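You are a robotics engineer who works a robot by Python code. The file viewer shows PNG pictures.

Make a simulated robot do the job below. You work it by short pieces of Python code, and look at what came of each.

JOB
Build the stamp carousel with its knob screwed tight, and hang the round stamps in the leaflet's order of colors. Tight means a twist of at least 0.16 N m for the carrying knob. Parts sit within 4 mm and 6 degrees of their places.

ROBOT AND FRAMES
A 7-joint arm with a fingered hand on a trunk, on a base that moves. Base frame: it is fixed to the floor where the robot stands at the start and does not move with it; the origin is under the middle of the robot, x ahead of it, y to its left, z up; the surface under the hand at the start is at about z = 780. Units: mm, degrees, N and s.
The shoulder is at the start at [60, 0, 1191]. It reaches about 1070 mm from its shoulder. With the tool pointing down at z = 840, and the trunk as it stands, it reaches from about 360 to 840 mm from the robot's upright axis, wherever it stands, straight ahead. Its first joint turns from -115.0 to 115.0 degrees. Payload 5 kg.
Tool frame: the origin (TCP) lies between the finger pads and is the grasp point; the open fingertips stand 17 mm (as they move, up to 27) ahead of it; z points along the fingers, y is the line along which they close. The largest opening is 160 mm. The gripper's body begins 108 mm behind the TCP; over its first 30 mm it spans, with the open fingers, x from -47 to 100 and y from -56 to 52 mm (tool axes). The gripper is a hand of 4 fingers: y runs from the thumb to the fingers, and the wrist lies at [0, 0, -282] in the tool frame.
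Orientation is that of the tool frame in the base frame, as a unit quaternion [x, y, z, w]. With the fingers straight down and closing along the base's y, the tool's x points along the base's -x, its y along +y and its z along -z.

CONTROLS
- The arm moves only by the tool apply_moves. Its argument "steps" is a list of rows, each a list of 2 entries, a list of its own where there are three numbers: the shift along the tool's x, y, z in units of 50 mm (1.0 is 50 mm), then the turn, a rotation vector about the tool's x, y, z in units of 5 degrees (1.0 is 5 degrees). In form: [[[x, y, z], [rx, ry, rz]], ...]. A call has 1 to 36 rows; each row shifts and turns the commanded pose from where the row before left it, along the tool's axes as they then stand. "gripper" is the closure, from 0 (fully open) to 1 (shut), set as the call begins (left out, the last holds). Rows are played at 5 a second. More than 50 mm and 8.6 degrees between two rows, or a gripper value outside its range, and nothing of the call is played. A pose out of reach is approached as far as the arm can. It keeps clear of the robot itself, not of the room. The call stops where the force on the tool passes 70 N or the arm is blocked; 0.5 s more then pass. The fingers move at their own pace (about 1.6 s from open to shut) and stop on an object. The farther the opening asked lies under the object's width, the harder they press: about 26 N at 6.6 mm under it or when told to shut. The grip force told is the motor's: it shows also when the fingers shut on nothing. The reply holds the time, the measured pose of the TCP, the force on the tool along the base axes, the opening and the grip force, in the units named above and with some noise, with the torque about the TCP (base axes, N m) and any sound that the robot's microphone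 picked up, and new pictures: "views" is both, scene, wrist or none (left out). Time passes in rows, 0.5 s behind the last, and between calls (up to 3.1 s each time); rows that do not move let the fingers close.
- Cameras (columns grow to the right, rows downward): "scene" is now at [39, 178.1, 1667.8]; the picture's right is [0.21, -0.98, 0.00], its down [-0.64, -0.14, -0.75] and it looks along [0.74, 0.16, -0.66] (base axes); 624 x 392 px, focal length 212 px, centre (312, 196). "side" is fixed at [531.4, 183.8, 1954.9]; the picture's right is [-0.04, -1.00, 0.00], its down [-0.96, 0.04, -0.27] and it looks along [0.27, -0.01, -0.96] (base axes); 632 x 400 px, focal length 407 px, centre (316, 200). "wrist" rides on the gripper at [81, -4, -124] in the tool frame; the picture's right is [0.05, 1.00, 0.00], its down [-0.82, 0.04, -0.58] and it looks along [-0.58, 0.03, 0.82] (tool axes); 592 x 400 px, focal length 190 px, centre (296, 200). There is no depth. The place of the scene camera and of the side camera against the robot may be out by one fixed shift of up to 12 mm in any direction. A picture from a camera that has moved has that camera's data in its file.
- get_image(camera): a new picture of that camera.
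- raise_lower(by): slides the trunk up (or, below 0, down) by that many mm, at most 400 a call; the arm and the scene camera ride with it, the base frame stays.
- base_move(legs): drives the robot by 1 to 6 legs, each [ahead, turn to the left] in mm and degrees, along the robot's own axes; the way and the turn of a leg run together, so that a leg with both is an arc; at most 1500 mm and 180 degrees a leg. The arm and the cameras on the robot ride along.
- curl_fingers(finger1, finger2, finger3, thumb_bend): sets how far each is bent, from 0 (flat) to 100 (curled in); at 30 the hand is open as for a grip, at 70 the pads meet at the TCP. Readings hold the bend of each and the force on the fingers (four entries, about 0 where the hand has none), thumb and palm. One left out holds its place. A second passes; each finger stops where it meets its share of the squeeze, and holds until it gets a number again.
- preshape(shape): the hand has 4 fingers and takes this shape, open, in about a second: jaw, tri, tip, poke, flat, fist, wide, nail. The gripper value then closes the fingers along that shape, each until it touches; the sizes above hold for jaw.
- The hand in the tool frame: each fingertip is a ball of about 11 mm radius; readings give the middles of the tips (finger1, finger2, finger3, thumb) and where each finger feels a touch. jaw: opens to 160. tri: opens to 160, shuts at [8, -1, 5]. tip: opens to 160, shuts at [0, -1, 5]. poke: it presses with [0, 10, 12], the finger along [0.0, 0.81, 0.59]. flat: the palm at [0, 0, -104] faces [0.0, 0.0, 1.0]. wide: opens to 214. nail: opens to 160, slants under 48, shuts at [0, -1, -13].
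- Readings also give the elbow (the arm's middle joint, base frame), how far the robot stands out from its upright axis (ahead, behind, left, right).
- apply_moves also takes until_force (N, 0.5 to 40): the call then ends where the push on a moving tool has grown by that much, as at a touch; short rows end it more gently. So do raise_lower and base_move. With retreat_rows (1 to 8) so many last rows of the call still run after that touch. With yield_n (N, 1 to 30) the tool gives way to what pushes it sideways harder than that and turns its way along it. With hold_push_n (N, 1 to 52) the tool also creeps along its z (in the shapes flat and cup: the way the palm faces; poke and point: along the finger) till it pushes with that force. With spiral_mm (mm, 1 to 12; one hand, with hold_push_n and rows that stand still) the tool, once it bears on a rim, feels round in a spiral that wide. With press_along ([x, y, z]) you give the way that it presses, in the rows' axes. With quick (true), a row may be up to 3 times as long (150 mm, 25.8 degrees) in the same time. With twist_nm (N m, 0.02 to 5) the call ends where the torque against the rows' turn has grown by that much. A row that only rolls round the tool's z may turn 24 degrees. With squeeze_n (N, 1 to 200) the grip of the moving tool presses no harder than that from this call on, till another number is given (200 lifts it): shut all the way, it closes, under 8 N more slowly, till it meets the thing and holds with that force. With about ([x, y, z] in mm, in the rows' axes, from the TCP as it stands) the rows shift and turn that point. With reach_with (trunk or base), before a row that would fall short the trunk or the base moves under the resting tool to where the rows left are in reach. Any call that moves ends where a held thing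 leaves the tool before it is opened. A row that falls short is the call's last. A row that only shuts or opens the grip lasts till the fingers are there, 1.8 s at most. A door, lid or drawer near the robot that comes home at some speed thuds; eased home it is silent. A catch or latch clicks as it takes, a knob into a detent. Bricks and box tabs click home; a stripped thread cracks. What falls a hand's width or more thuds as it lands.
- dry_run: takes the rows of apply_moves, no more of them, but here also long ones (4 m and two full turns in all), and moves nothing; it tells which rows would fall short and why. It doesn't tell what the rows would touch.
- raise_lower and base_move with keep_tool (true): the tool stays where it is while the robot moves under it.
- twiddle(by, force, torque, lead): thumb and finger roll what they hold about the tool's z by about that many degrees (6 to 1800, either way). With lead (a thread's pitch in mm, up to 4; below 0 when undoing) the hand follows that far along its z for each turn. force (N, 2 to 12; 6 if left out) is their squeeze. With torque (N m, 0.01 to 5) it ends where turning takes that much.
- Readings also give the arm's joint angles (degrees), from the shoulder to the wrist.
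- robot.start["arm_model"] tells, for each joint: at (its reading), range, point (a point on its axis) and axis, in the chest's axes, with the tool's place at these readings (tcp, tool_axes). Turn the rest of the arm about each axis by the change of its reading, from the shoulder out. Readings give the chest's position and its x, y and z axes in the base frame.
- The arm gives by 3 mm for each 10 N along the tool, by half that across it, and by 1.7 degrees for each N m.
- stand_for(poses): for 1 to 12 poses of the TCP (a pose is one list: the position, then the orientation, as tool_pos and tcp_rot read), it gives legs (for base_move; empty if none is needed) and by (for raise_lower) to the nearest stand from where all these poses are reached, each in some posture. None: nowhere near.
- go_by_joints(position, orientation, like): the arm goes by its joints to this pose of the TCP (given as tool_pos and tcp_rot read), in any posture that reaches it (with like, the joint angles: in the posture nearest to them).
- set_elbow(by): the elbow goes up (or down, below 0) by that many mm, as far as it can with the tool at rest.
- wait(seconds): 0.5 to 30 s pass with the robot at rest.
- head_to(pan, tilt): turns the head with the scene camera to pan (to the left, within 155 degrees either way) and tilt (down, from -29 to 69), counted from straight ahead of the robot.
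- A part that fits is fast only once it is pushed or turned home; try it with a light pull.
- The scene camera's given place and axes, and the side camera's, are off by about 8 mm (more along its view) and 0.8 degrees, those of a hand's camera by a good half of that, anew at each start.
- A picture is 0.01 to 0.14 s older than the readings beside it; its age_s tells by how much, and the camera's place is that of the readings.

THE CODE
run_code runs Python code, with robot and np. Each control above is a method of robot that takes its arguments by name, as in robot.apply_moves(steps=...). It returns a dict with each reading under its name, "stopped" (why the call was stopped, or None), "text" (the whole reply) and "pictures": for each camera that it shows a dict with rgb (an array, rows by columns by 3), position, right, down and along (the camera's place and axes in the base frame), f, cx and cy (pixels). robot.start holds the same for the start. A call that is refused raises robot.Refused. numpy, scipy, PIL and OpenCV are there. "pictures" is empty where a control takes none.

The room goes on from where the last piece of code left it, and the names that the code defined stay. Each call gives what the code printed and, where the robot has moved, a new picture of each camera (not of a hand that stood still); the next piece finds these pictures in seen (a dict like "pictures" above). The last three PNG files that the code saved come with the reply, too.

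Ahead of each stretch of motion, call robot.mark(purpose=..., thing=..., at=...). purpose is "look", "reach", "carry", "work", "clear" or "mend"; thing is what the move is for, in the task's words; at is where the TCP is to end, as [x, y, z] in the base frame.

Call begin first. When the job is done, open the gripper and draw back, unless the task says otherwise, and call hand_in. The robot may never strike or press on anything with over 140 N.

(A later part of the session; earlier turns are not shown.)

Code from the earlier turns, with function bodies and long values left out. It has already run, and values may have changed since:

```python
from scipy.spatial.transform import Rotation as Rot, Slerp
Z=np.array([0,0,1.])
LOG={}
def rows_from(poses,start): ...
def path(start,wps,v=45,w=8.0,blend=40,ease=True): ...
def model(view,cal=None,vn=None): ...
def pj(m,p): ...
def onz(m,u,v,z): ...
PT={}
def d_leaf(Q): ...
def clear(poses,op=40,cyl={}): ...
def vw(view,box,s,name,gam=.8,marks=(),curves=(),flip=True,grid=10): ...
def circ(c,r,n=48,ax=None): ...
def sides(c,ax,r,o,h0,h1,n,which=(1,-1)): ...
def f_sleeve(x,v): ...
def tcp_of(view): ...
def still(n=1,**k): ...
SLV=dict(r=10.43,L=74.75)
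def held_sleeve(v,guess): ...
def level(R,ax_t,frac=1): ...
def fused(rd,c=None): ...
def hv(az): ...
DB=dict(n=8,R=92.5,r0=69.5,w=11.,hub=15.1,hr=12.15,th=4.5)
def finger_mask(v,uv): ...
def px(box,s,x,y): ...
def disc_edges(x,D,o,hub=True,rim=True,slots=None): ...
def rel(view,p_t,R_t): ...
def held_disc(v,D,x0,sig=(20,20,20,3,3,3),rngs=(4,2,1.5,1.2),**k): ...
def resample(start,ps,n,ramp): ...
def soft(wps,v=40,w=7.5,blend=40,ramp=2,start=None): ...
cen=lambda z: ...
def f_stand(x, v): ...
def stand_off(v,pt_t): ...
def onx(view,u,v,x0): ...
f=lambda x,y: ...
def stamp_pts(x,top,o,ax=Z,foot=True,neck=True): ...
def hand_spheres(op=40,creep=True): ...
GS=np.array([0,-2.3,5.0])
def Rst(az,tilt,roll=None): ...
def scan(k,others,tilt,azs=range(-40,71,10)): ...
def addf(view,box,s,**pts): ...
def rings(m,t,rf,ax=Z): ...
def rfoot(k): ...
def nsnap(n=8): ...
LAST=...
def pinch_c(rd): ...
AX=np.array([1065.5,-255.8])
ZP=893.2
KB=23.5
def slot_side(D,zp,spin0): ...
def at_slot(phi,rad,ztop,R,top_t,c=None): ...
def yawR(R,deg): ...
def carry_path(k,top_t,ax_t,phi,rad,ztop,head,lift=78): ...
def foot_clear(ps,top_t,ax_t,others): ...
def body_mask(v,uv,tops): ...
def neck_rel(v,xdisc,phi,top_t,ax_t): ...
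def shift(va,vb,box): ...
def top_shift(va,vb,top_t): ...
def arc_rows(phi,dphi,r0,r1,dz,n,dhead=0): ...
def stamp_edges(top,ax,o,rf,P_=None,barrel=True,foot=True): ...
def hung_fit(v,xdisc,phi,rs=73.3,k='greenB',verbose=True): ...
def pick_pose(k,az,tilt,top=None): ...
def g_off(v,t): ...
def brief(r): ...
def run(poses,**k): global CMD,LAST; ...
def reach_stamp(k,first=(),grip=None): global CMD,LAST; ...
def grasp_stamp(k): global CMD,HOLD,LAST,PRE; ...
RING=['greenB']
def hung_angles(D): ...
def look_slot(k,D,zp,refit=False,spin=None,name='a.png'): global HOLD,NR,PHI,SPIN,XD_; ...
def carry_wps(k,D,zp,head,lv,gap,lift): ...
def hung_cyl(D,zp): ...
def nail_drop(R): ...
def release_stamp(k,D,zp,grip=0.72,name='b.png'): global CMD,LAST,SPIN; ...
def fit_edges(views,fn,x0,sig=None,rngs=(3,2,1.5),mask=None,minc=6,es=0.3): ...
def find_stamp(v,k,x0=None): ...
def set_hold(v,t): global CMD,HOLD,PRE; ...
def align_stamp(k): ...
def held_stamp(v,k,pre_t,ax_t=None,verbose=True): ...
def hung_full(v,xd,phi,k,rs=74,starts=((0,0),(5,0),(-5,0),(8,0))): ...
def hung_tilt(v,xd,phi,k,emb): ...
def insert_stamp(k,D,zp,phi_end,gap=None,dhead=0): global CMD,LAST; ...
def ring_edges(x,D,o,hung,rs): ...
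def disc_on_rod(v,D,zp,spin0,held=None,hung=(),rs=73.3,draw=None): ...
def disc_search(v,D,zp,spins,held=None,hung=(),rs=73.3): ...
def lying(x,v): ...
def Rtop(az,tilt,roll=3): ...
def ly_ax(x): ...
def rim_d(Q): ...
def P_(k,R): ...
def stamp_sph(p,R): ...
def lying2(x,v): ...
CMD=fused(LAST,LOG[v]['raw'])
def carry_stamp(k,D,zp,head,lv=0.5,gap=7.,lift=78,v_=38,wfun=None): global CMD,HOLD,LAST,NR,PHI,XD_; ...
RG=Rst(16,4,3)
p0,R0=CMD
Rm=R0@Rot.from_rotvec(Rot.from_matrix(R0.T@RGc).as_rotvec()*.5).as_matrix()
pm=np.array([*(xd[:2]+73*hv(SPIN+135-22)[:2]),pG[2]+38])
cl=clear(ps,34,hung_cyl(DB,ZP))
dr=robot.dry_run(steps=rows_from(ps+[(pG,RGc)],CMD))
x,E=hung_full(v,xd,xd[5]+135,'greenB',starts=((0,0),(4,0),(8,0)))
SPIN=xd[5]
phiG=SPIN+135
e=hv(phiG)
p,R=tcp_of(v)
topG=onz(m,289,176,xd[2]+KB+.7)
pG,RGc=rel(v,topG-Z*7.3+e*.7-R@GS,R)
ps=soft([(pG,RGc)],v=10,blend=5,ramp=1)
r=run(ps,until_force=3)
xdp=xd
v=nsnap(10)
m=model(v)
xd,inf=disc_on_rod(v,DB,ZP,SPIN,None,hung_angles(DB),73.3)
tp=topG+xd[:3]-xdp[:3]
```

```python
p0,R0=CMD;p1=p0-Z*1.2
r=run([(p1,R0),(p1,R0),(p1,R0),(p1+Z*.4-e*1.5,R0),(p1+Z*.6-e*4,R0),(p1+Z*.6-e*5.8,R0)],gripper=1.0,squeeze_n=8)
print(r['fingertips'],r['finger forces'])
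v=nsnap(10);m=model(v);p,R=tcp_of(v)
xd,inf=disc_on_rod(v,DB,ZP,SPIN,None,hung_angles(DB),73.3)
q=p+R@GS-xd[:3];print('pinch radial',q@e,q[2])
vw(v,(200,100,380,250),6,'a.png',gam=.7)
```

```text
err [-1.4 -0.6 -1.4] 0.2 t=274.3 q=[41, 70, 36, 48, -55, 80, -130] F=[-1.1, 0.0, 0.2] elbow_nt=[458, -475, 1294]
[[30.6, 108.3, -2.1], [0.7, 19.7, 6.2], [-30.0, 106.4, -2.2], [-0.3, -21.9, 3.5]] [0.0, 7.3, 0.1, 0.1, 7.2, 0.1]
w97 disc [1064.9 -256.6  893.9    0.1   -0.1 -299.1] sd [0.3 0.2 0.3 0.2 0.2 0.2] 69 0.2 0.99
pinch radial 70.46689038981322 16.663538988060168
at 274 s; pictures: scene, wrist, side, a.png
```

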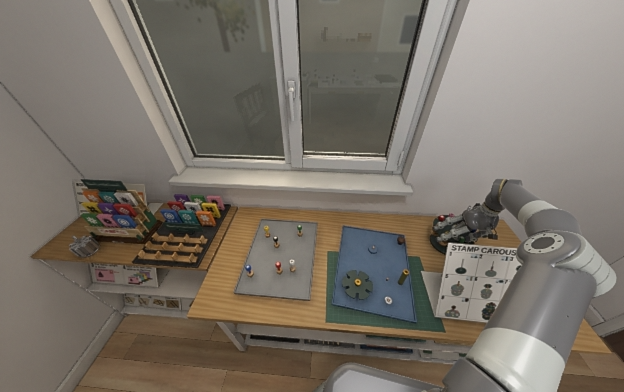

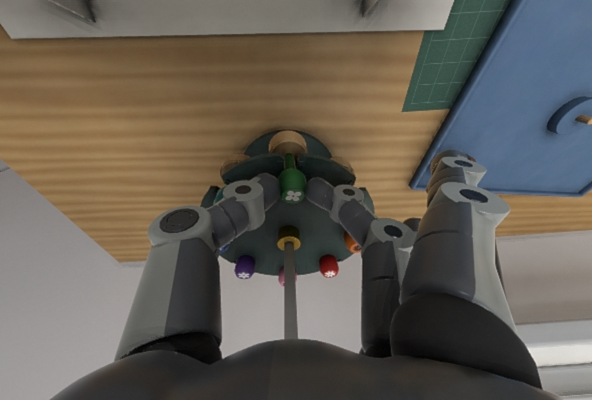

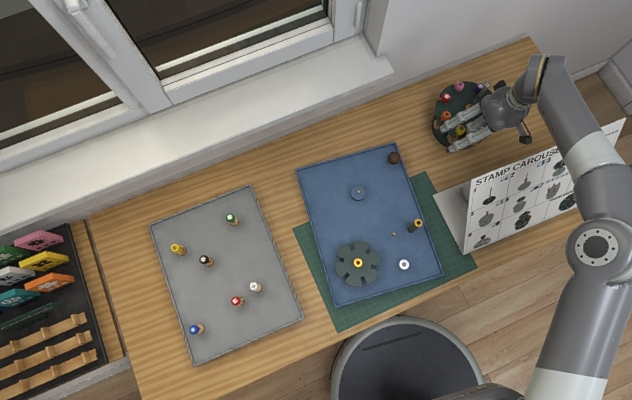

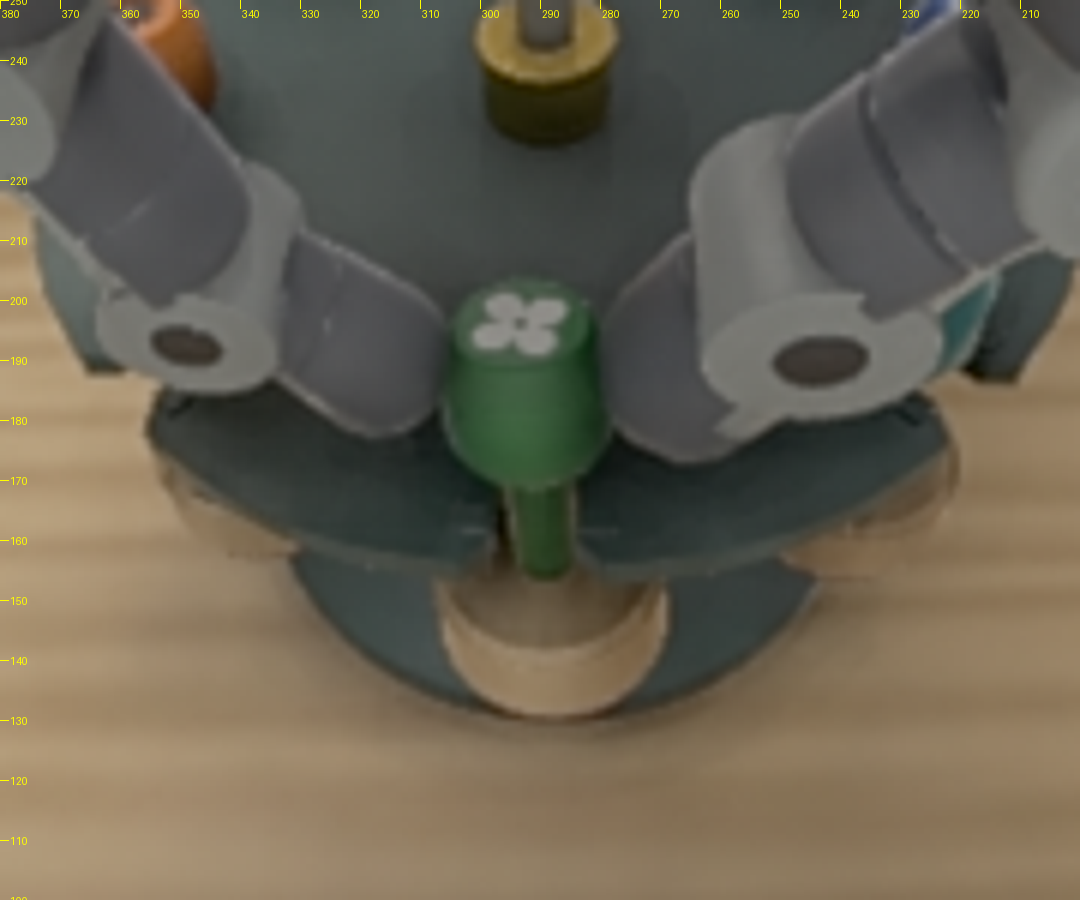

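```python
p0,R0=CMD
robot.mark(purpose='clear',thing='big green stamp',at=(p0+Z*34).round().tolist())
r=run([(p0+Z*.8,R0),(p0+Z*2.2,R0),(p0+Z*8,R0),(p0+Z*20,R0),(p0+Z*30,R0),(p0+Z*34,R0)],gripper=0.785)
v=nsnap(14);xd,inf=disc_on_rod(v,DB,ZP,SPIN,None,hung_angles(DB),73.3);SPIN=xd[5]
x,E=hung_full(v,xd,SPIN+135,'greenB',starts=((0,0),(4,0),(-3,0)))
vw(v,(200,100,380,270),6,'a.png',gam=.7,curves=[pj(model(v),E)])
vK1=v
vw(v,(400,110,500,200),10,'b.png',gam=.7)
print([ (k,round((SPIN+a)%360)) for k,a in zip(RING,hung_angles(DB))])
print(SLV)
```

```text
err [-0.5 -0.9 -0.8] 0.2 t=276.7 q=[40, 67, 36, 48, -55, 83, -131] F=[0.0, 0.0, 0.4] elbow_nt=[454, -469, 1313]
w98 disc [1065.1 -256.9  894.3   -0.2   -0.  -299.3] sd [0.3 0.2 0.4 0.2 0.2 0.1] 72 0.23 0.99
[73.4 -0.2  0.1 -1.3  0.2] [0.3 0.1 0.6 0.3 0.2] 56 0.17 0.93
[73.7 -0.1 -0.1  2.   0. ] [0.3 0.1 0.6 0.4 0.3] 46 0.23 0.83
[73.4 -0.2  0.1 -1.3  0.2] [0.3 0.1 0.6 0.3 0.2] 56 0.17 0.93
[('greenB', 196), ('teal', 241), ('blueB', 286), ('purple', 331), ('pink', 16), ('redB', 61), ('orange', 106), ('yellowB', 151)]
{'r': 10.43, 'L': 74.75}
at 277 s; pictures: scene, wrist, side, a.png, b.png
```

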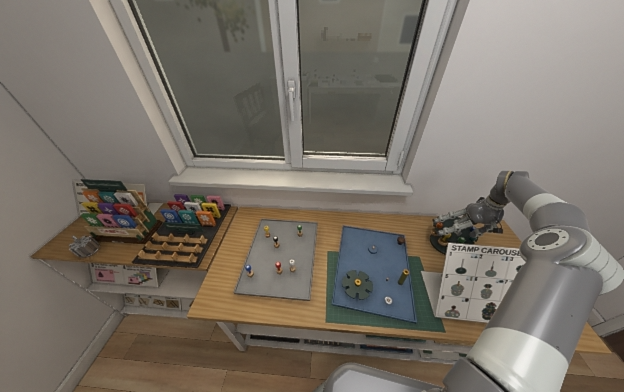

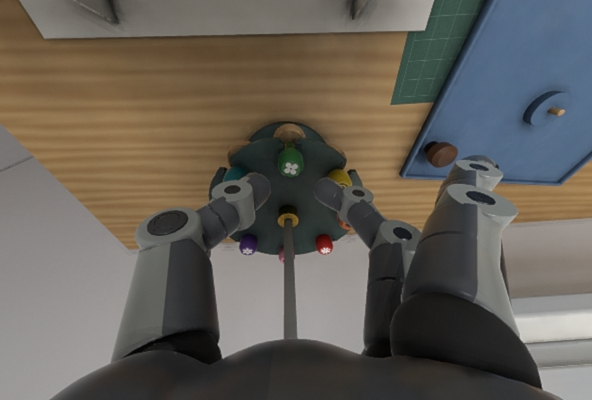

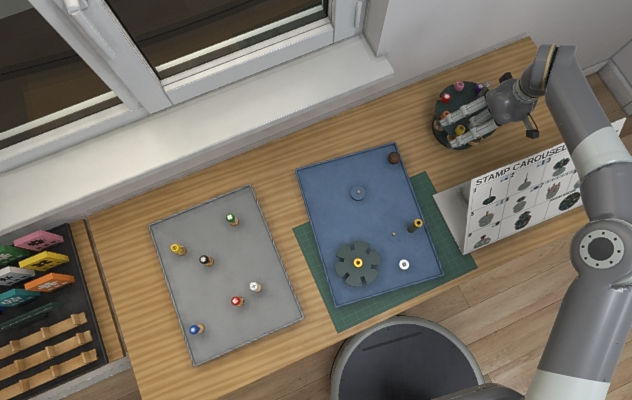

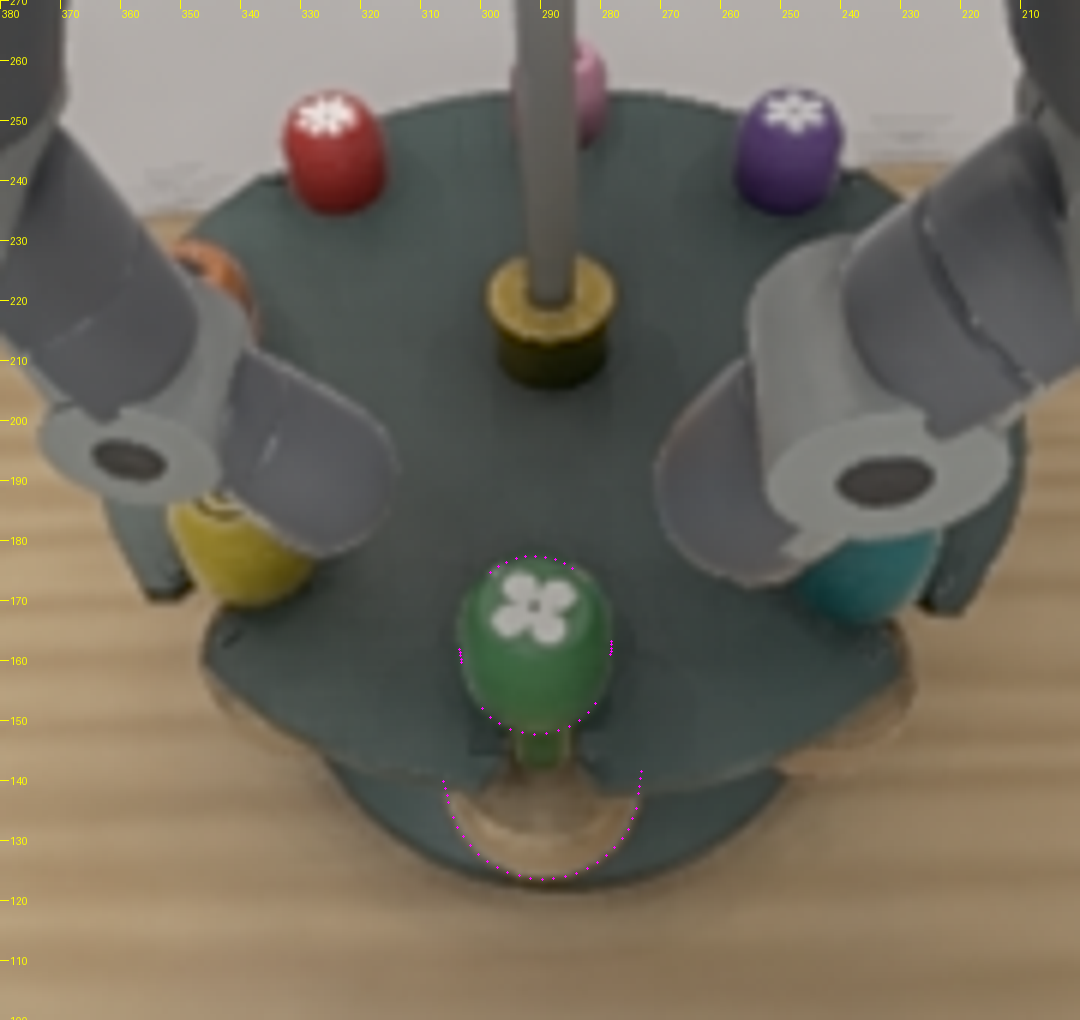

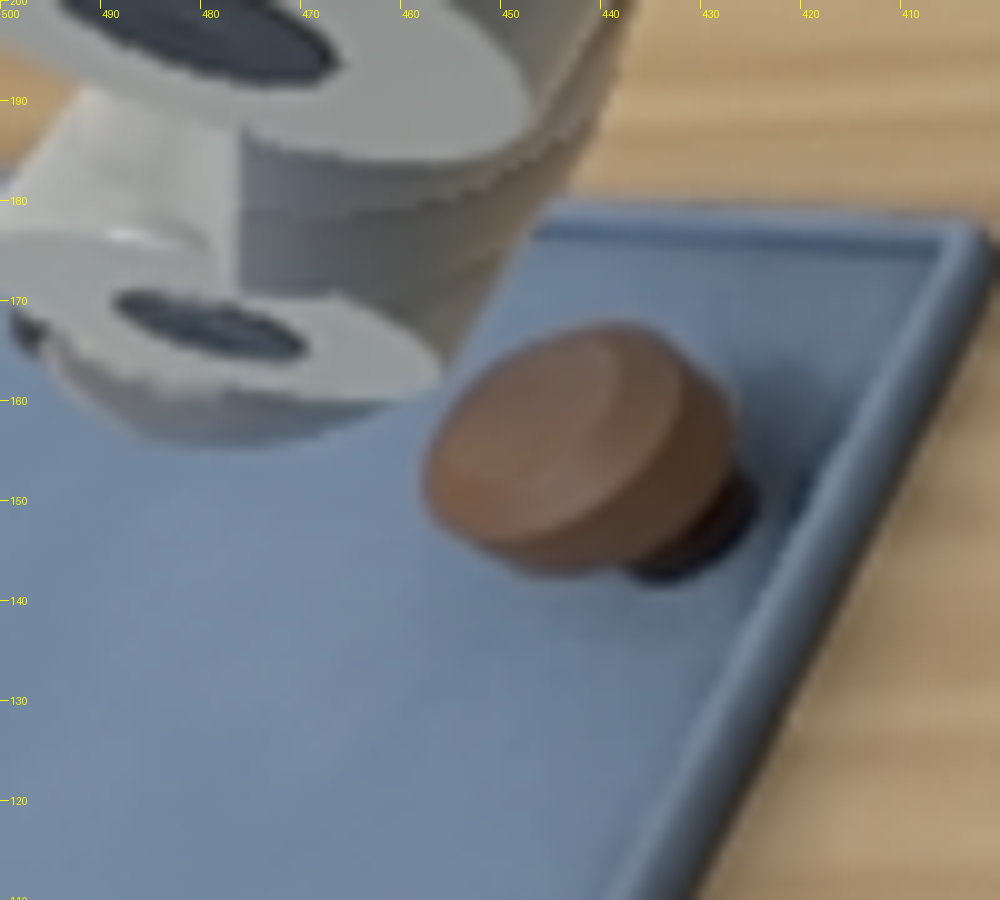

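```python
SPINB=SPIN;RINGB=list(RING);BIGC=hung_cyl(DB,ZP);BIGC['hubB']=(np.array([*AX,909.]),13)
CMD=fused(LAST,LOG[v]['raw']);p0,R0=CMD
RB=Rst(-45,30,2);tB=np.array(PT['brass'],float);pB=tB-Z*15-RB@GS
wps=[(np.array([985,-215,962.]),Rst(-20,6,3)),(np.array([905,-105,958.]),Rst(-45,18,2)),(pB+Z*62+hv(20)*25,RB),(pB+Z*36,RB)]
ps=soft(wps,v=38,w=8,blend=30,ramp=2)
cl=clear(ps+[(pB,RB)],45,dict(BIGC,brass=(tB,11)));print(len(ps),{a:b for a,b in cl.items() if b[0]<45})
dr=robot.dry_run(steps=rows_from(ps+[(pB,RB)],CMD));print(dr['text'])
```

```text
15 {'leaf': (33, 9, 9), 'greenB_h': (16, 2, 6), 'teal_h': (15, 0, 6), 'orange_h': (36, 1, 25), 'yellowB_h': (19, 0, 0), 'brass': (9, 15, 6)}
every row is in reach
fingertips at the last pose, as now bent (base frame): [[810.0, 28.0, 867.0], [769.0, -61.0, 865.0], [848.0, -3.0, 902.0], [728.0, -101.0, 865.0]]
at 277 s; pictures: scene, wrist, side
```

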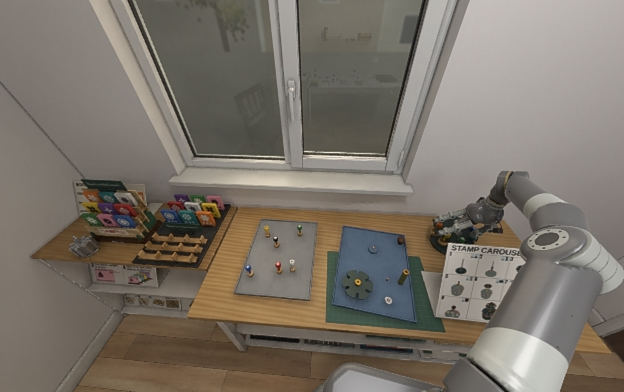

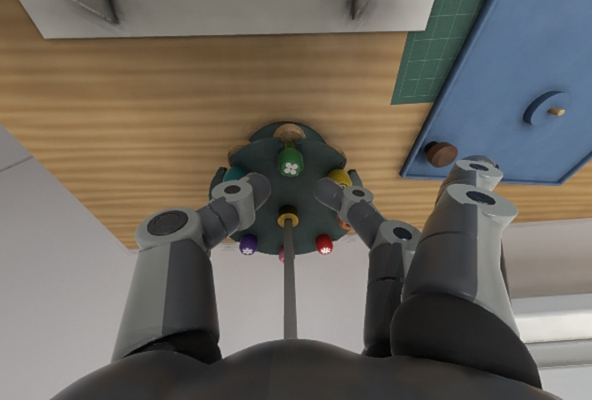

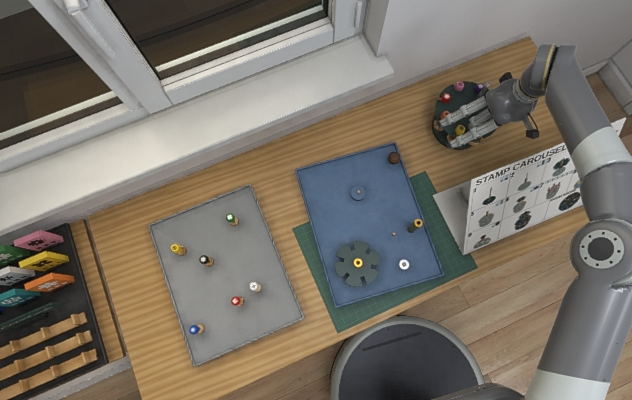

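```python
robot.mark(purpose='reach',thing='brass sleeve',at=pB.round().tolist())
r=run(ps,gripper=0.72)
v=nsnap(12);m=model(v);vB1=v
x,sd,inf=fit_edges([v],f_sleeve,[*tB,10.5,93],sig=[4,4,3,1,3],rngs=(4,3,2,1.3),minc=5,mask=finger_mask);print(x.round(1),sd.round(1),inf['n'],inf['med'],inf['inl'])
vw(v,(230,70,350,220),7,'a.png',gam=.7,curves=[pj(m,f_sleeve(x,v)[0])])
```

```text
err [-2.2  2.7  0.5] 0.4 t=280.2 q=[2, 31, 9, 129, -92, 36, 43] F=[0.7, 0.4, 0.3] elbow_nt=[424, -240, 1500]
[748.7 -82.9 878.8  10.6  91.1] [1.8 1.7 1.6 0.2 1.6] 82 0.14130582432012653 0.9878048780487805
at 280 s; pictures: scene, wrist, side, a.png
```

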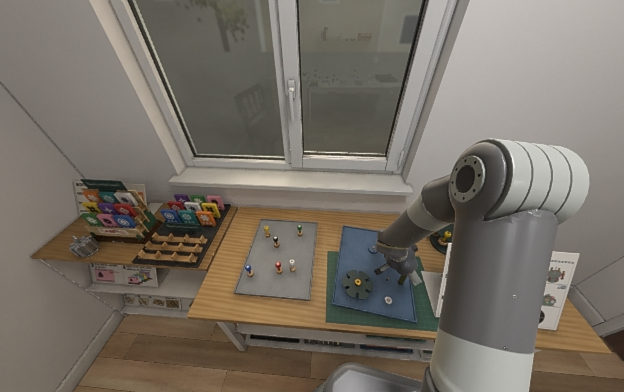

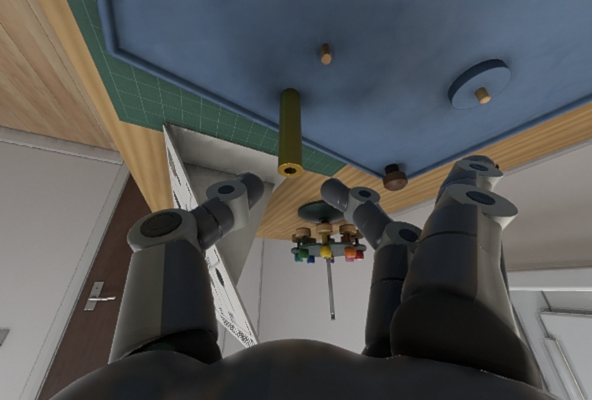

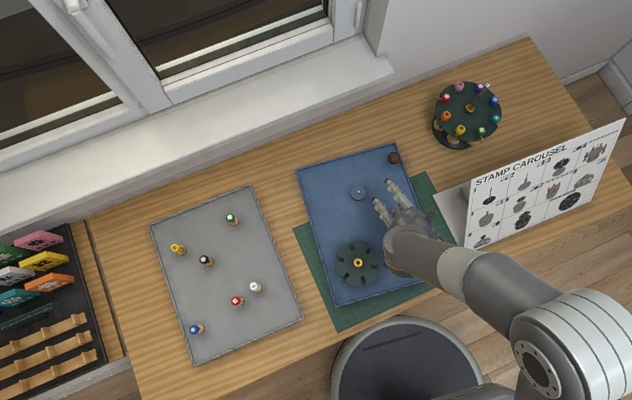

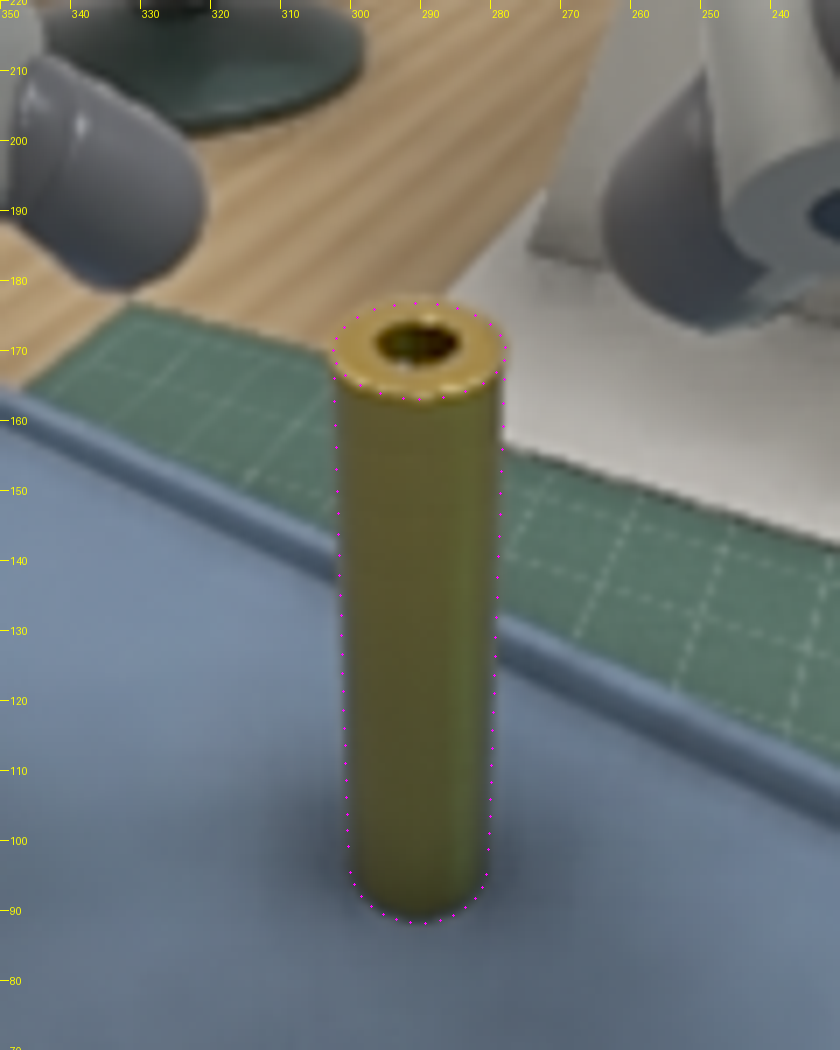

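```python
xB=x;p,R=tcp_of(v)
pg,Rg=rel(v,x[:3]-Z*15-R@GS,R)
r=run(soft([(pg+Z*14,Rg),(pg,Rg)],v=14,blend=8,ramp=1))
v=nsnap(12);m=model(v);vB2=v
x2,sd,inf=fit_edges([vB1,v],f_sleeve,xB,sig=[3,3,3,1,3],rngs=(3,2,1.3),minc=5,mask=finger_mask);print('both',x2.round(1),sd.round(1),inf['n'],inf['med'],inf['inl'])
def fs_(x,v):return f_sleeve([*x[:3],10.5,x[2]-786.3],v)
x,sd,inf=fit_edges([v],fs_,xB[:3],sig=[3,3,1],rngs=(3,2,1.3),minc=5,mask=finger_mask);print(x.round(1),sd.round(1),inf['n'],inf['med'],inf['inl'])
p,R=tcp_of(v);hb_=hv(-45);lb_=hv(45)
for q in(x2,x):d=q[:3]-Z*15-p-R@GS;print('ahead %.1f left %.1f up %.1f'%(d@hb_,d@lb_,d[2]))
vw(v,(230,80,350,230),7,'a.png',gam=.7,curves=[pj(m,fs_(x,v)[0])])
```

```text
err [-1.1 -1.1  0.3] 0.3 t=281.4 q=[1, 36, 7, 127, -100, 34, 51] F=[-0.4, -1.0, -0.4] elbow_nt=[456, -244, 1478]
both [748.1 -82.7 879.2  10.6  90.5] [0.6 0.5 0.4 0.1 0.6] 163 0.22207635933019168 0.950920245398773
[749.3 -84.1 878.4] [0.1 0.1 0.2] 81 0.23671911660003114 0.9876543209876543
ahead -3.8 left 0.4 up -0.4
ahead -1.9 left 0.2 up -1.2
at 281 s; pictures: scene, wrist, side, a.png
```

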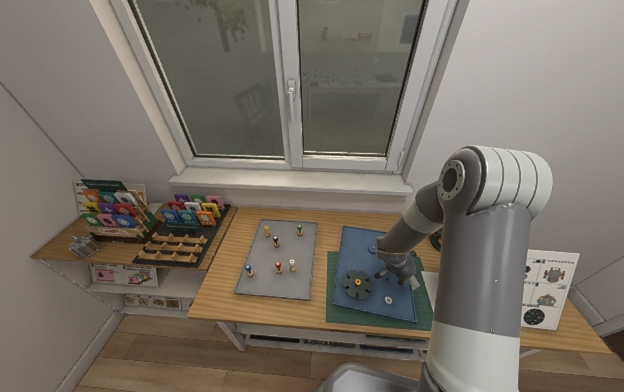

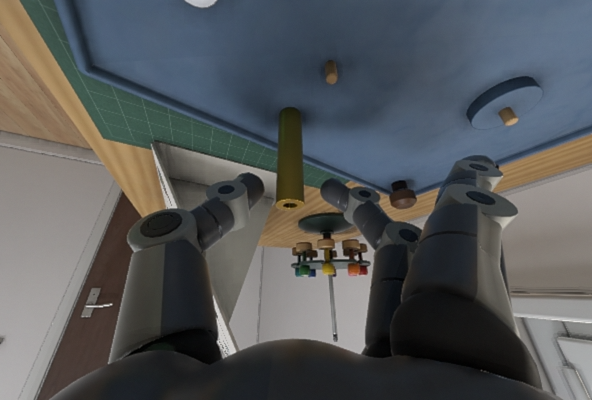

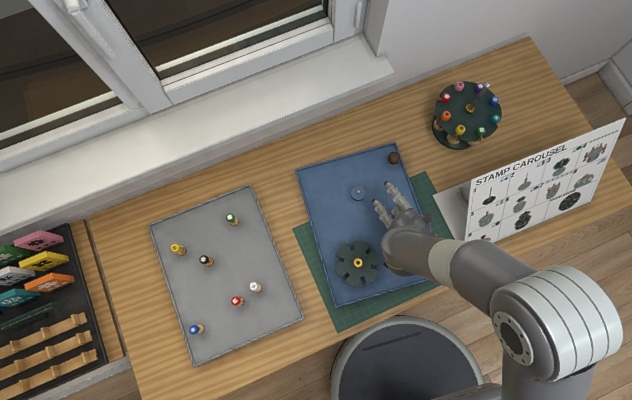

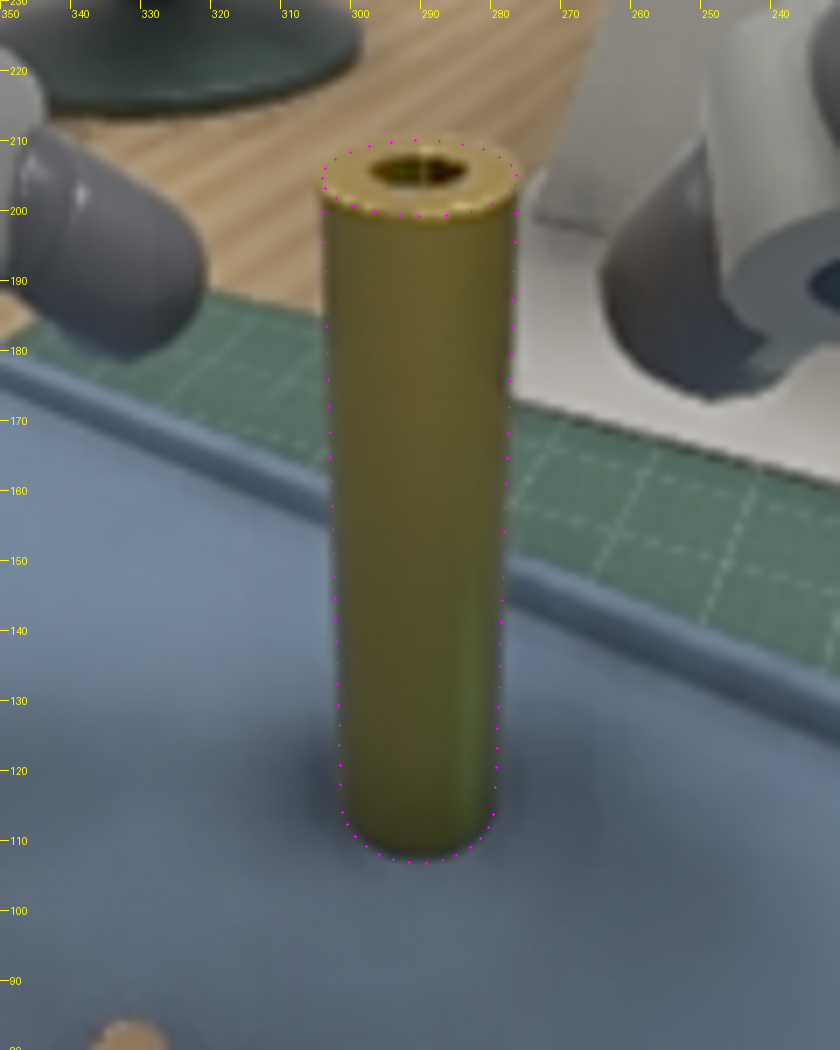

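```python
p0,R0=CMD;p1=p0-hb_*2.8
r=run([(p1,R0),(p1,R0),(p1,R0),(p1,R0)],gripper=1.0,squeeze_n=12)
print(r['fingertips'],r['finger forces'],r['gripper_width'])
SLV0=dict(SLV);SLV={'r':10.55,'L':91.5}
v=nsnap(12);m=model(v);vB3=v;p,R=tcp_of(v)
topT,botT,axT=held_sleeve(v,R.T@(np.array([748.7,-83.4,878.8])-p))
vw(v,(230,80,350,230),7,'a.png',gam=.7)
```

```text
err [ 0.1 -2.4  1.2] 0.3 t=282.7 q=[0, 36, 7, 128, -100, 35, 51] F=[1.0, 0.3, 0.7] elbow_nt=[453, -240, 1480]
[[30.0, 123.8, -14.0], [-0.5, 20.4, 6.8], [-30.0, 125.3, -14.9], [-0.4, -20.7, 4.4]] [0.0, 2.2, 0.0, 0.0, 2.3, 0.0] 13.8
w101 top(tool) [-6.956  1.508 -7.563] bot(tool) [38.585 -4.831 71.545] lean [-1.41   1.193] sd [0.77  0.714 0.518 0.318 0.347] 81 0.14 0.93
at 283 s; pictures: scene, wrist, side, a.png
```

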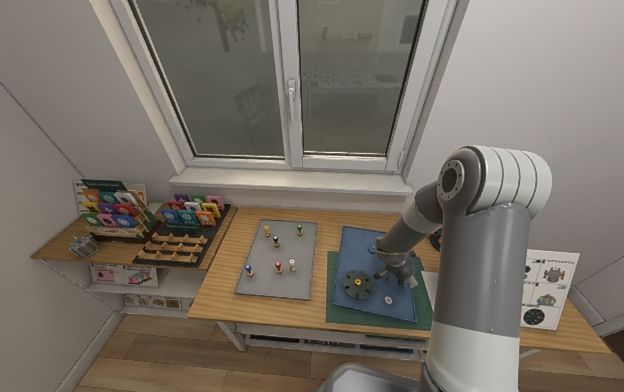

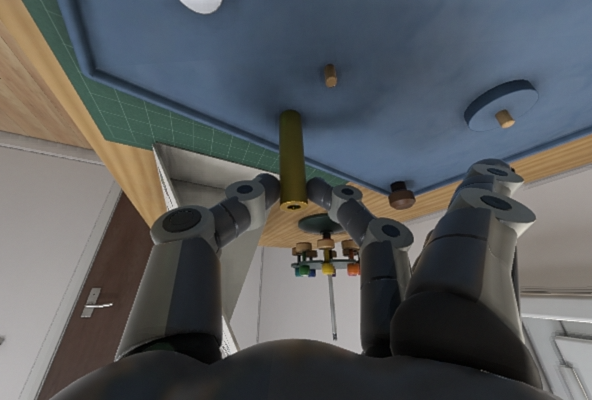

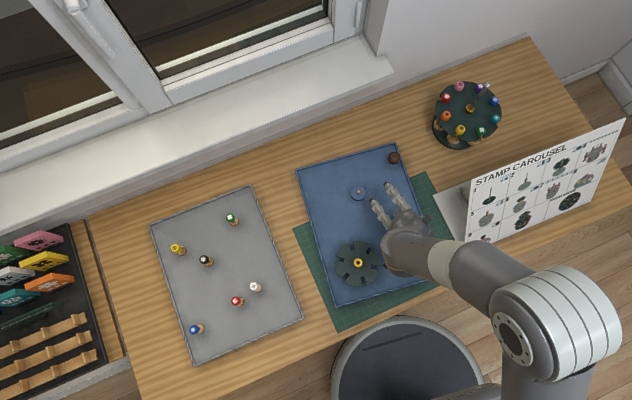

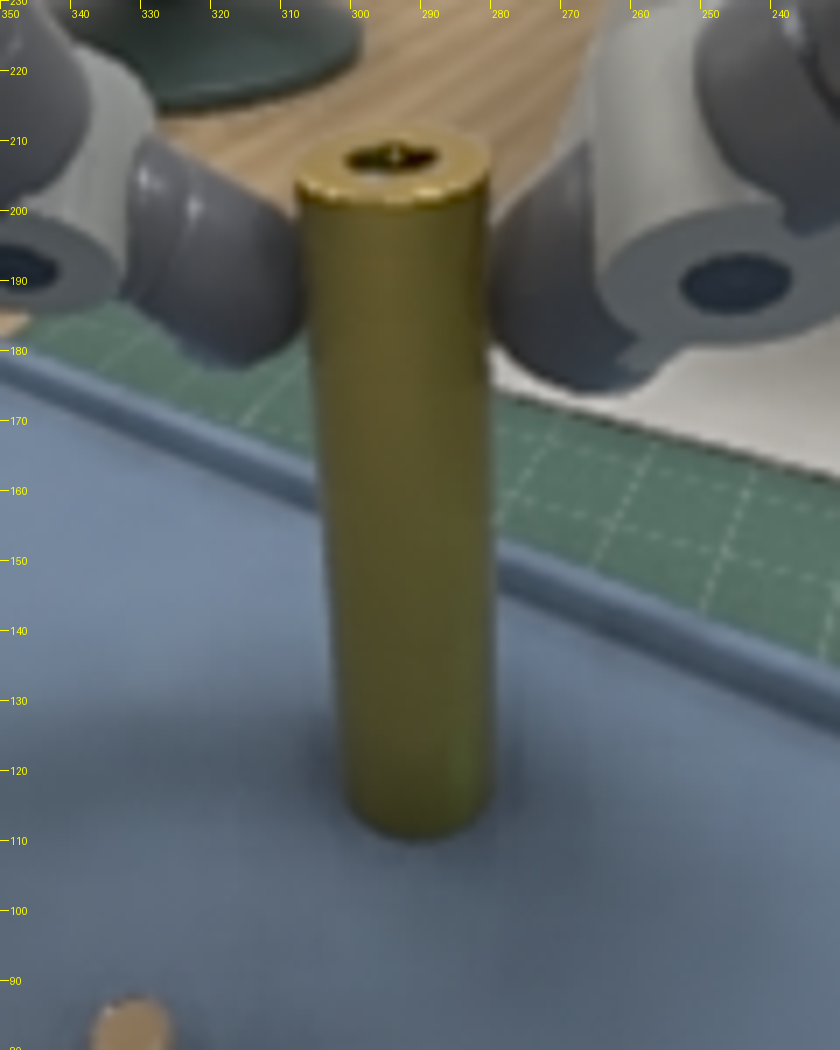

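```python
r=still(2);print(r['fingertips'],r['finger forces'])
assert r['finger forces'][1]>6
CMD=fused(r);p0,R0=CMD
# carry path, planned before lifting
RT=level(yawR(R0,0),axT,1)
pT=np.array([*AX,1039+13])-RT@botT
wps=[(p0+Z*50,R0),(p0+Z*120+hv(10)*40,RT),(np.array([930,-130,pT[2]+4]),RT),(pT+Z*4-hv(-45)*25,RT),(pT,RT)]
lift=[(p0+Z*d,R0) for d in(1.5,5,10,16,24)]
ps=lift+path(lift[-1],wps,36,7,35,False)
ps2=soft(wps,v=36,w=7,blend=35,ramp=2,start=lift[-1]);ps=lift+[q for q in ps2 if q[0][2]>lift[-1][0][2]+6]
cl=clear(ps,22,BIGC);print(len(ps),{a:b for a,b in cl.items() if b[0]<45},[round(q[0][2]-p0[2]) for q in ps[:9]])
print('sleeve bottom to leaflet',min(d_leaf(np.array([q[0]+q[1]@botT]))[0] for q in ps))
dr=robot.dry_run(steps=rows_from(ps,CMD));print(dr['text']);assert 'every row' in dr['text'] and cl.get('leaf',[99])[0]>15
robot.mark(purpose='carry',thing='brass sleeve onto the rod',at=(np.array([*AX,909.])-RT@botT).round().tolist())
r=run(ps);print(r['fingertips'],r['finger forces'])
v=nsnap(14);m=model(v);vB4=v
topT,botT,axT=held_sleeve(v,topT)
p,R=tcp_of(v)
vw(v,(240,60,340,220),7,'a.png',gam=.7,marks=[pj(m,PT['rod']),pj(m,p+R@botT),pj(m,np.array([*AX,909.]))])
```

```text
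err [ 0.1 -2.4  0.7] 0.4 t=283.6 q=[0, 36, 7, 128, -100, 35, 51] F=[-0.1, 0.2, 0.5] elbow_nt=[457, -239, 1478]
[[30.1, 108.6, -2.3], [-0.3, 18.0, 6.3], [-30.7, 105.4, 0.3], [0.8, -19.5, 4.5]] [0.0, 10.5, 0.0, 0.0, 10.5, 0.0]
21 {'leaf': (43, 10, 7)} [2, 5, 10, 16, 24, 32, 54, 87, 117]
sleeve bottom to leaflet 102.36649345362824
every row is in reach
fingertips at the last pose, as now bent (base frame): [[1120.0, -158.0, 1128.0], [1078.0, -243.0, 1130.0], [1154.0, -199.0, 1156.0], [1050.0, -269.0, 1129.0]]
 err [0.2 0.8 0.4] 0.3 t=288.4 q=[25, 47, 16, 58, -53, 65, -49] F=[-0.7, 0.4, -0.2] elbow_nt=[459, -370, 1431]
[[30.3, 94.0, 3.8], [-0.3, 18.0, 6.3], [-30.0, 94.4, 3.8], [0.8, -19.5, 4.5]] [0.1, 10.2, 0.0, 0.0, 10.1, 0.0]
w102 top(tool) [ -6.215   0.872 -10.038] bot(tool) [37.826 -4.295 70.   ] lean [-0.388 -1.35 ] sd [0.578 0.528 0.328 0.259 0.28 ] 85 0.12 0.98
at 288 s; pictures: scene, wrist, side, a.png
```

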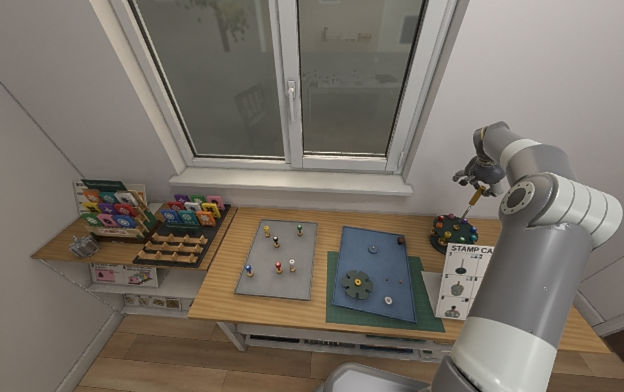

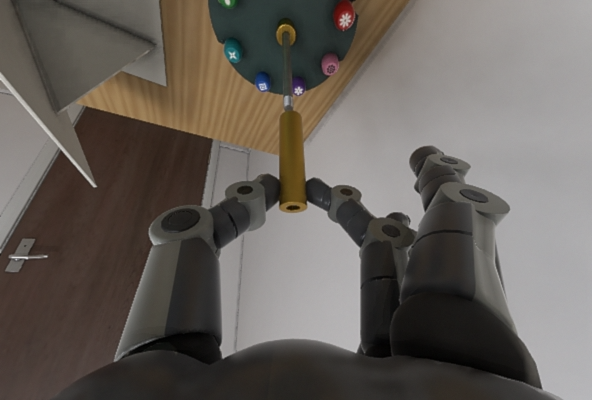

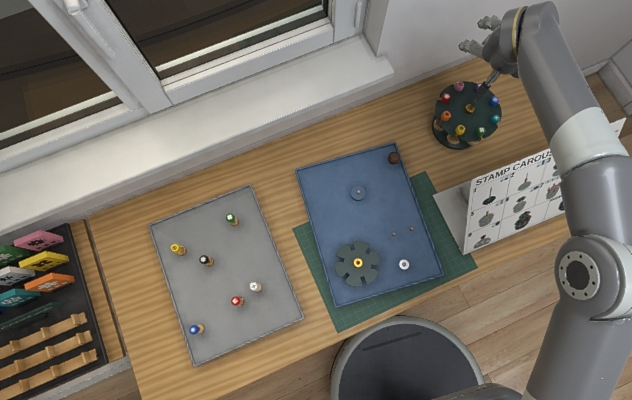

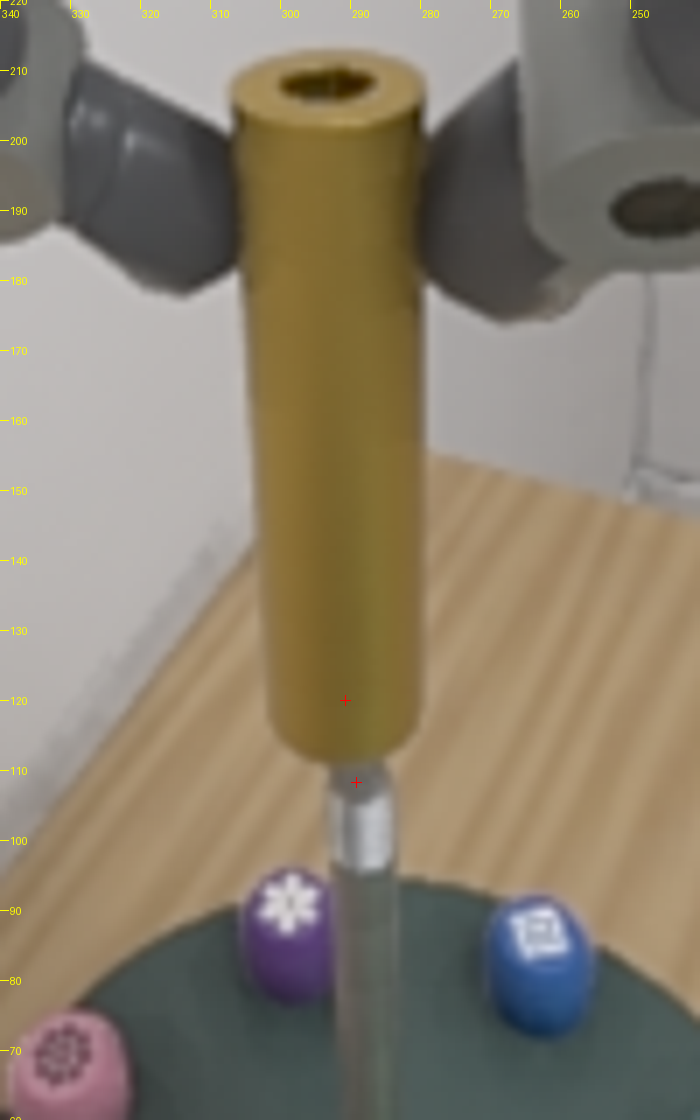

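```python
def rod_tip_px(v,guess_top=None):
    o=model(v)[0]
    def fn(x,v):
        t=np.array([x[0],x[1],1039.]);return sides(t,Z,4.85,o,-60,-18,20)
    x,sd,inf=fit_edges([v],fn,PT['rod'][:2],sig=[1.5,1.5],rngs=(2.5,1.5,1.2),minc=4);return x,inf
xr,inf=rod_tip_px(v);print(PT['rod'],xr,inf['n'],inf['med'])
xd,inf=disc_on_rod(v,DB,ZP,SPINB,None,[135+45*i for i in range(8)],73.3)
b=p+R@botT
for nm,q in(('map',PT['rod']),('rod sides',np.array([*xr,1039])),('disc',np.array([*xd[:2],1039])),('tip px',onz(m,288.6,108.6,1039))):
    d=q-b;print(nm,'ahead %.1f left %.1f up %.1f'%(d@hb_,d@lb_,d[2]))
print('axis',R@axT)
vw(v,(275,90,305,125),28,'a.png',gam=.7,grid=5,marks=[pj(m,PT['rod'])],curves=[pj(m,circ(PT['rod'],Z,3.5)[0] if isinstance(circ(PT['rod'],Z,3.5),tuple) else circ(PT['rod'],Z,3.5))])
```

```text
[1065.316 -255.809 1039.271] [1063.744 -255.103] 33 0.32544408365691707
w102 disc [1065.6 -256.5  894.7   -0.2   -0.2 -298.9] sd [0.2 0.2 0.5 0.3 0.3 0.2] 74 0.13 1.0
map ahead -0.9 left -1.2 up -14.6
rod sides ahead -2.5 left -1.8 up -14.9
disc ahead -0.2 left -1.4 up -14.9
tip px ahead -0.3 left -1.6 up -14.9
axis [-0.024  0.007  1.   ]
Traceback (most recent call last):
  File "code131", line 12, in <module>
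    vw(v,(275,90,305,125),28,'a.png',gam=.7,grid=5,marks=[pj(m,PT['rod'])],curves=[pj(m,circ(PT['rod'],Z,3.5)[0] if isinstance(circ(PT['rod'],Z,3.5),tuple) else circ(PT['rod'],Z,3.5))])
                                                                                                                               ~~~~^^^^^^^^^^^^^^^^^
  File "code18", line 24, in circ
    a=np.linspace(0,2*np.pi,n,endpoint=False)
TypeError: 'float' object cannot be interpreted as an integer
at 288 s; pictures: none, as the robot has not moved
```

```python
p0,R0=CMD;Rl=level(R,axT,.8)@R.T@R0
b0=p0+R0@botT;d=-hb_*.6-lb_*1.5
ps=[(b0+d*f_-Z*z_-Rl@botT,Rl) for f_,z_ in((.7,3),(1,8),(1,12),(1,15),(1,18),(1,22),(1,27),(1,32))]
r=run(ps,until_force=2.5);print(r['finger forces'])
v=nsnap(12);m=model(v);p,R=tcp_of(v)
t2,b2,a2=held_sleeve(v,topT);print('bottom',p+R@b2,'axis',R@a2)
vw(v,(240,60,340,220),7,'a.png',gam=.7,marks=[pj(m,PT['rod']),pj(m,p+R@b2)])
```

```text
!! stopped/short: stopped in row 8: the force on the tool changed by as much as was asked; the commanded pose now lies on the row's line, as far along as the tool got err [-0.1  0.8  5.9] 0.3 t=290.7 q=[26, 48, 18, 59, -55, 64, -48] F=[0.0, -0.3, 1.1] elbow_nt=[461, -376, 1418]
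[0.0, 10.7, 0.1, 0.1, 10.7, 0.0]
w103 top(tool) [ -6.226   0.982 -10.112] bot(tool) [37.77  -4.514 69.929] lean [-0.184 -0.103] sd [0.577 0.538 0.349 0.263 0.28 ] 85 0.1 0.96
bottom [1064.316 -256.656 1027.764] axis [-0.002  0.003  1.   ]
at 291 s; pictures: scene, wrist, side, a.png
```

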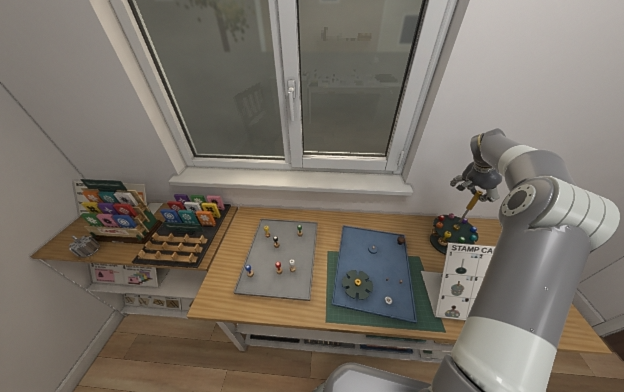

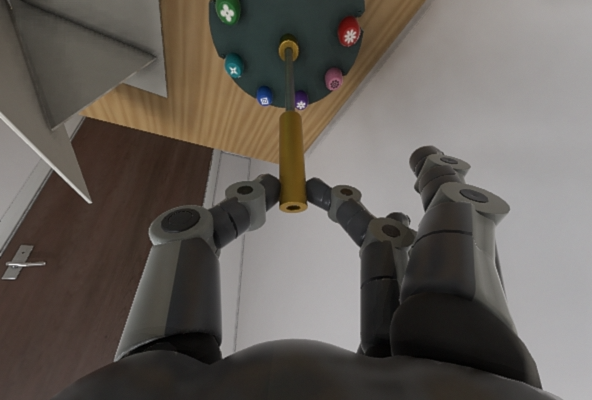

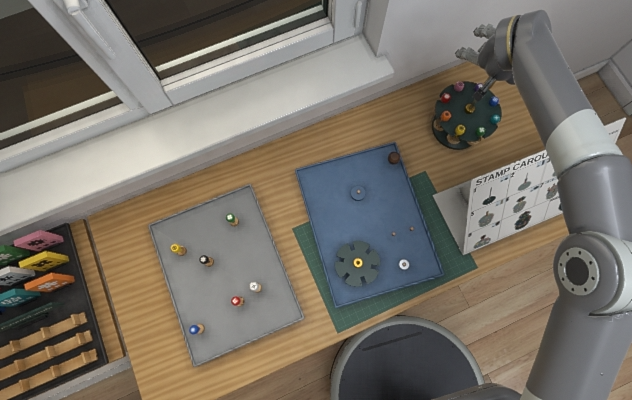

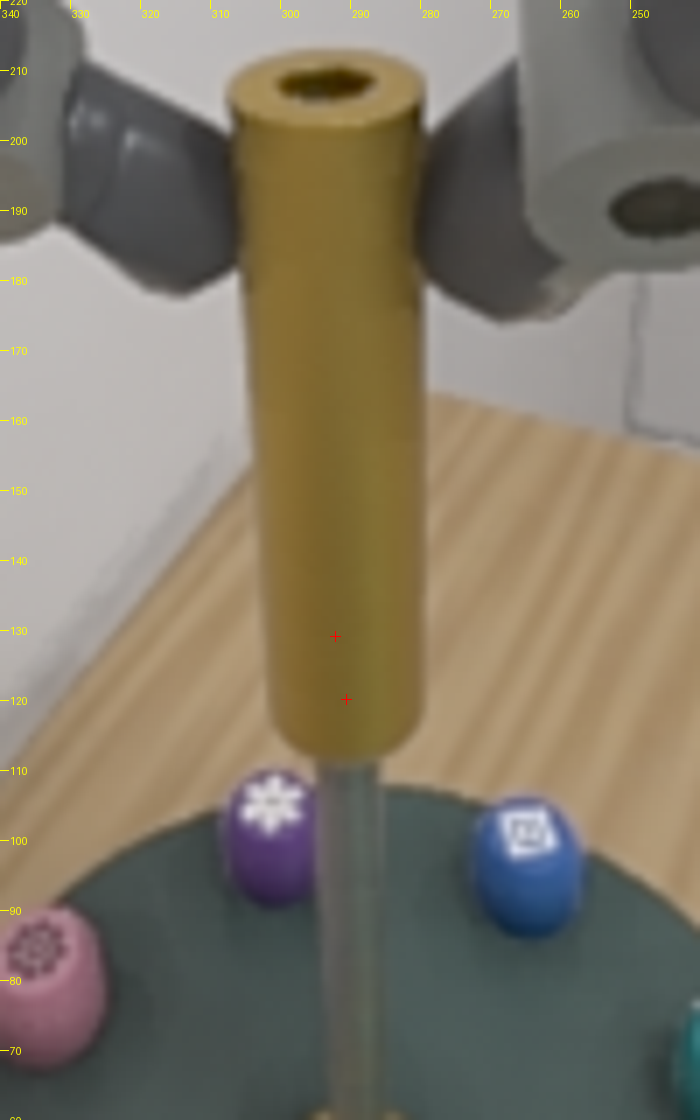

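```python
p0,R0=CMD;botT=b2;topT=t2
tot=1027.8-908.9
ps=[(p0+lb_*.3-Z*z_,R0) for z_ in list(np.arange(3,tot+3.1,5))]
r=run(ps,until_force=5);print(r['finger forces'])
v=nsnap(12);m=model(v);p,R=tcp_of(v)
t2,b2,a2=held_sleeve(v,topT);print('bottom',p+R@b2,'top',p+R@t2,'axis',R@a2)
vw(v,(220,60,360,260),6,'a.png',gam=.7,marks=[pj(m,PT['rod']),pj(m,p+R@b2)])
```

```text
!! stopped/short: stopped in row 3: the force on the tool changed by as much as was asked; the commanded pose now lies on the row's line, as far along as the tool got err [ -0.9   0.9 117.7] 0.2 t=291.7 q=[26, 48, 18, 59, -54, 64, -48] F=[-1.3, 0.6, 1.7] elbow_nt=[462, -374, 1417]
[0.0, 11.3, 0.1, 0.0, 11.3, 0.0]
w104 top(tool) [ -5.789   1.229 -11.059] bot(tool) [37.235 -4.311 69.504] lean [-0.656 -0.63 ] sd [0.573 0.522 0.337 0.255 0.279] 83 0.07 0.96
bottom [1064.537 -256.018 1027.456] top [1063.53  -254.971 1118.944] axis [-0.011  0.011  1.   ]
at 292 s; pictures: scene, wrist, side, a.png
```

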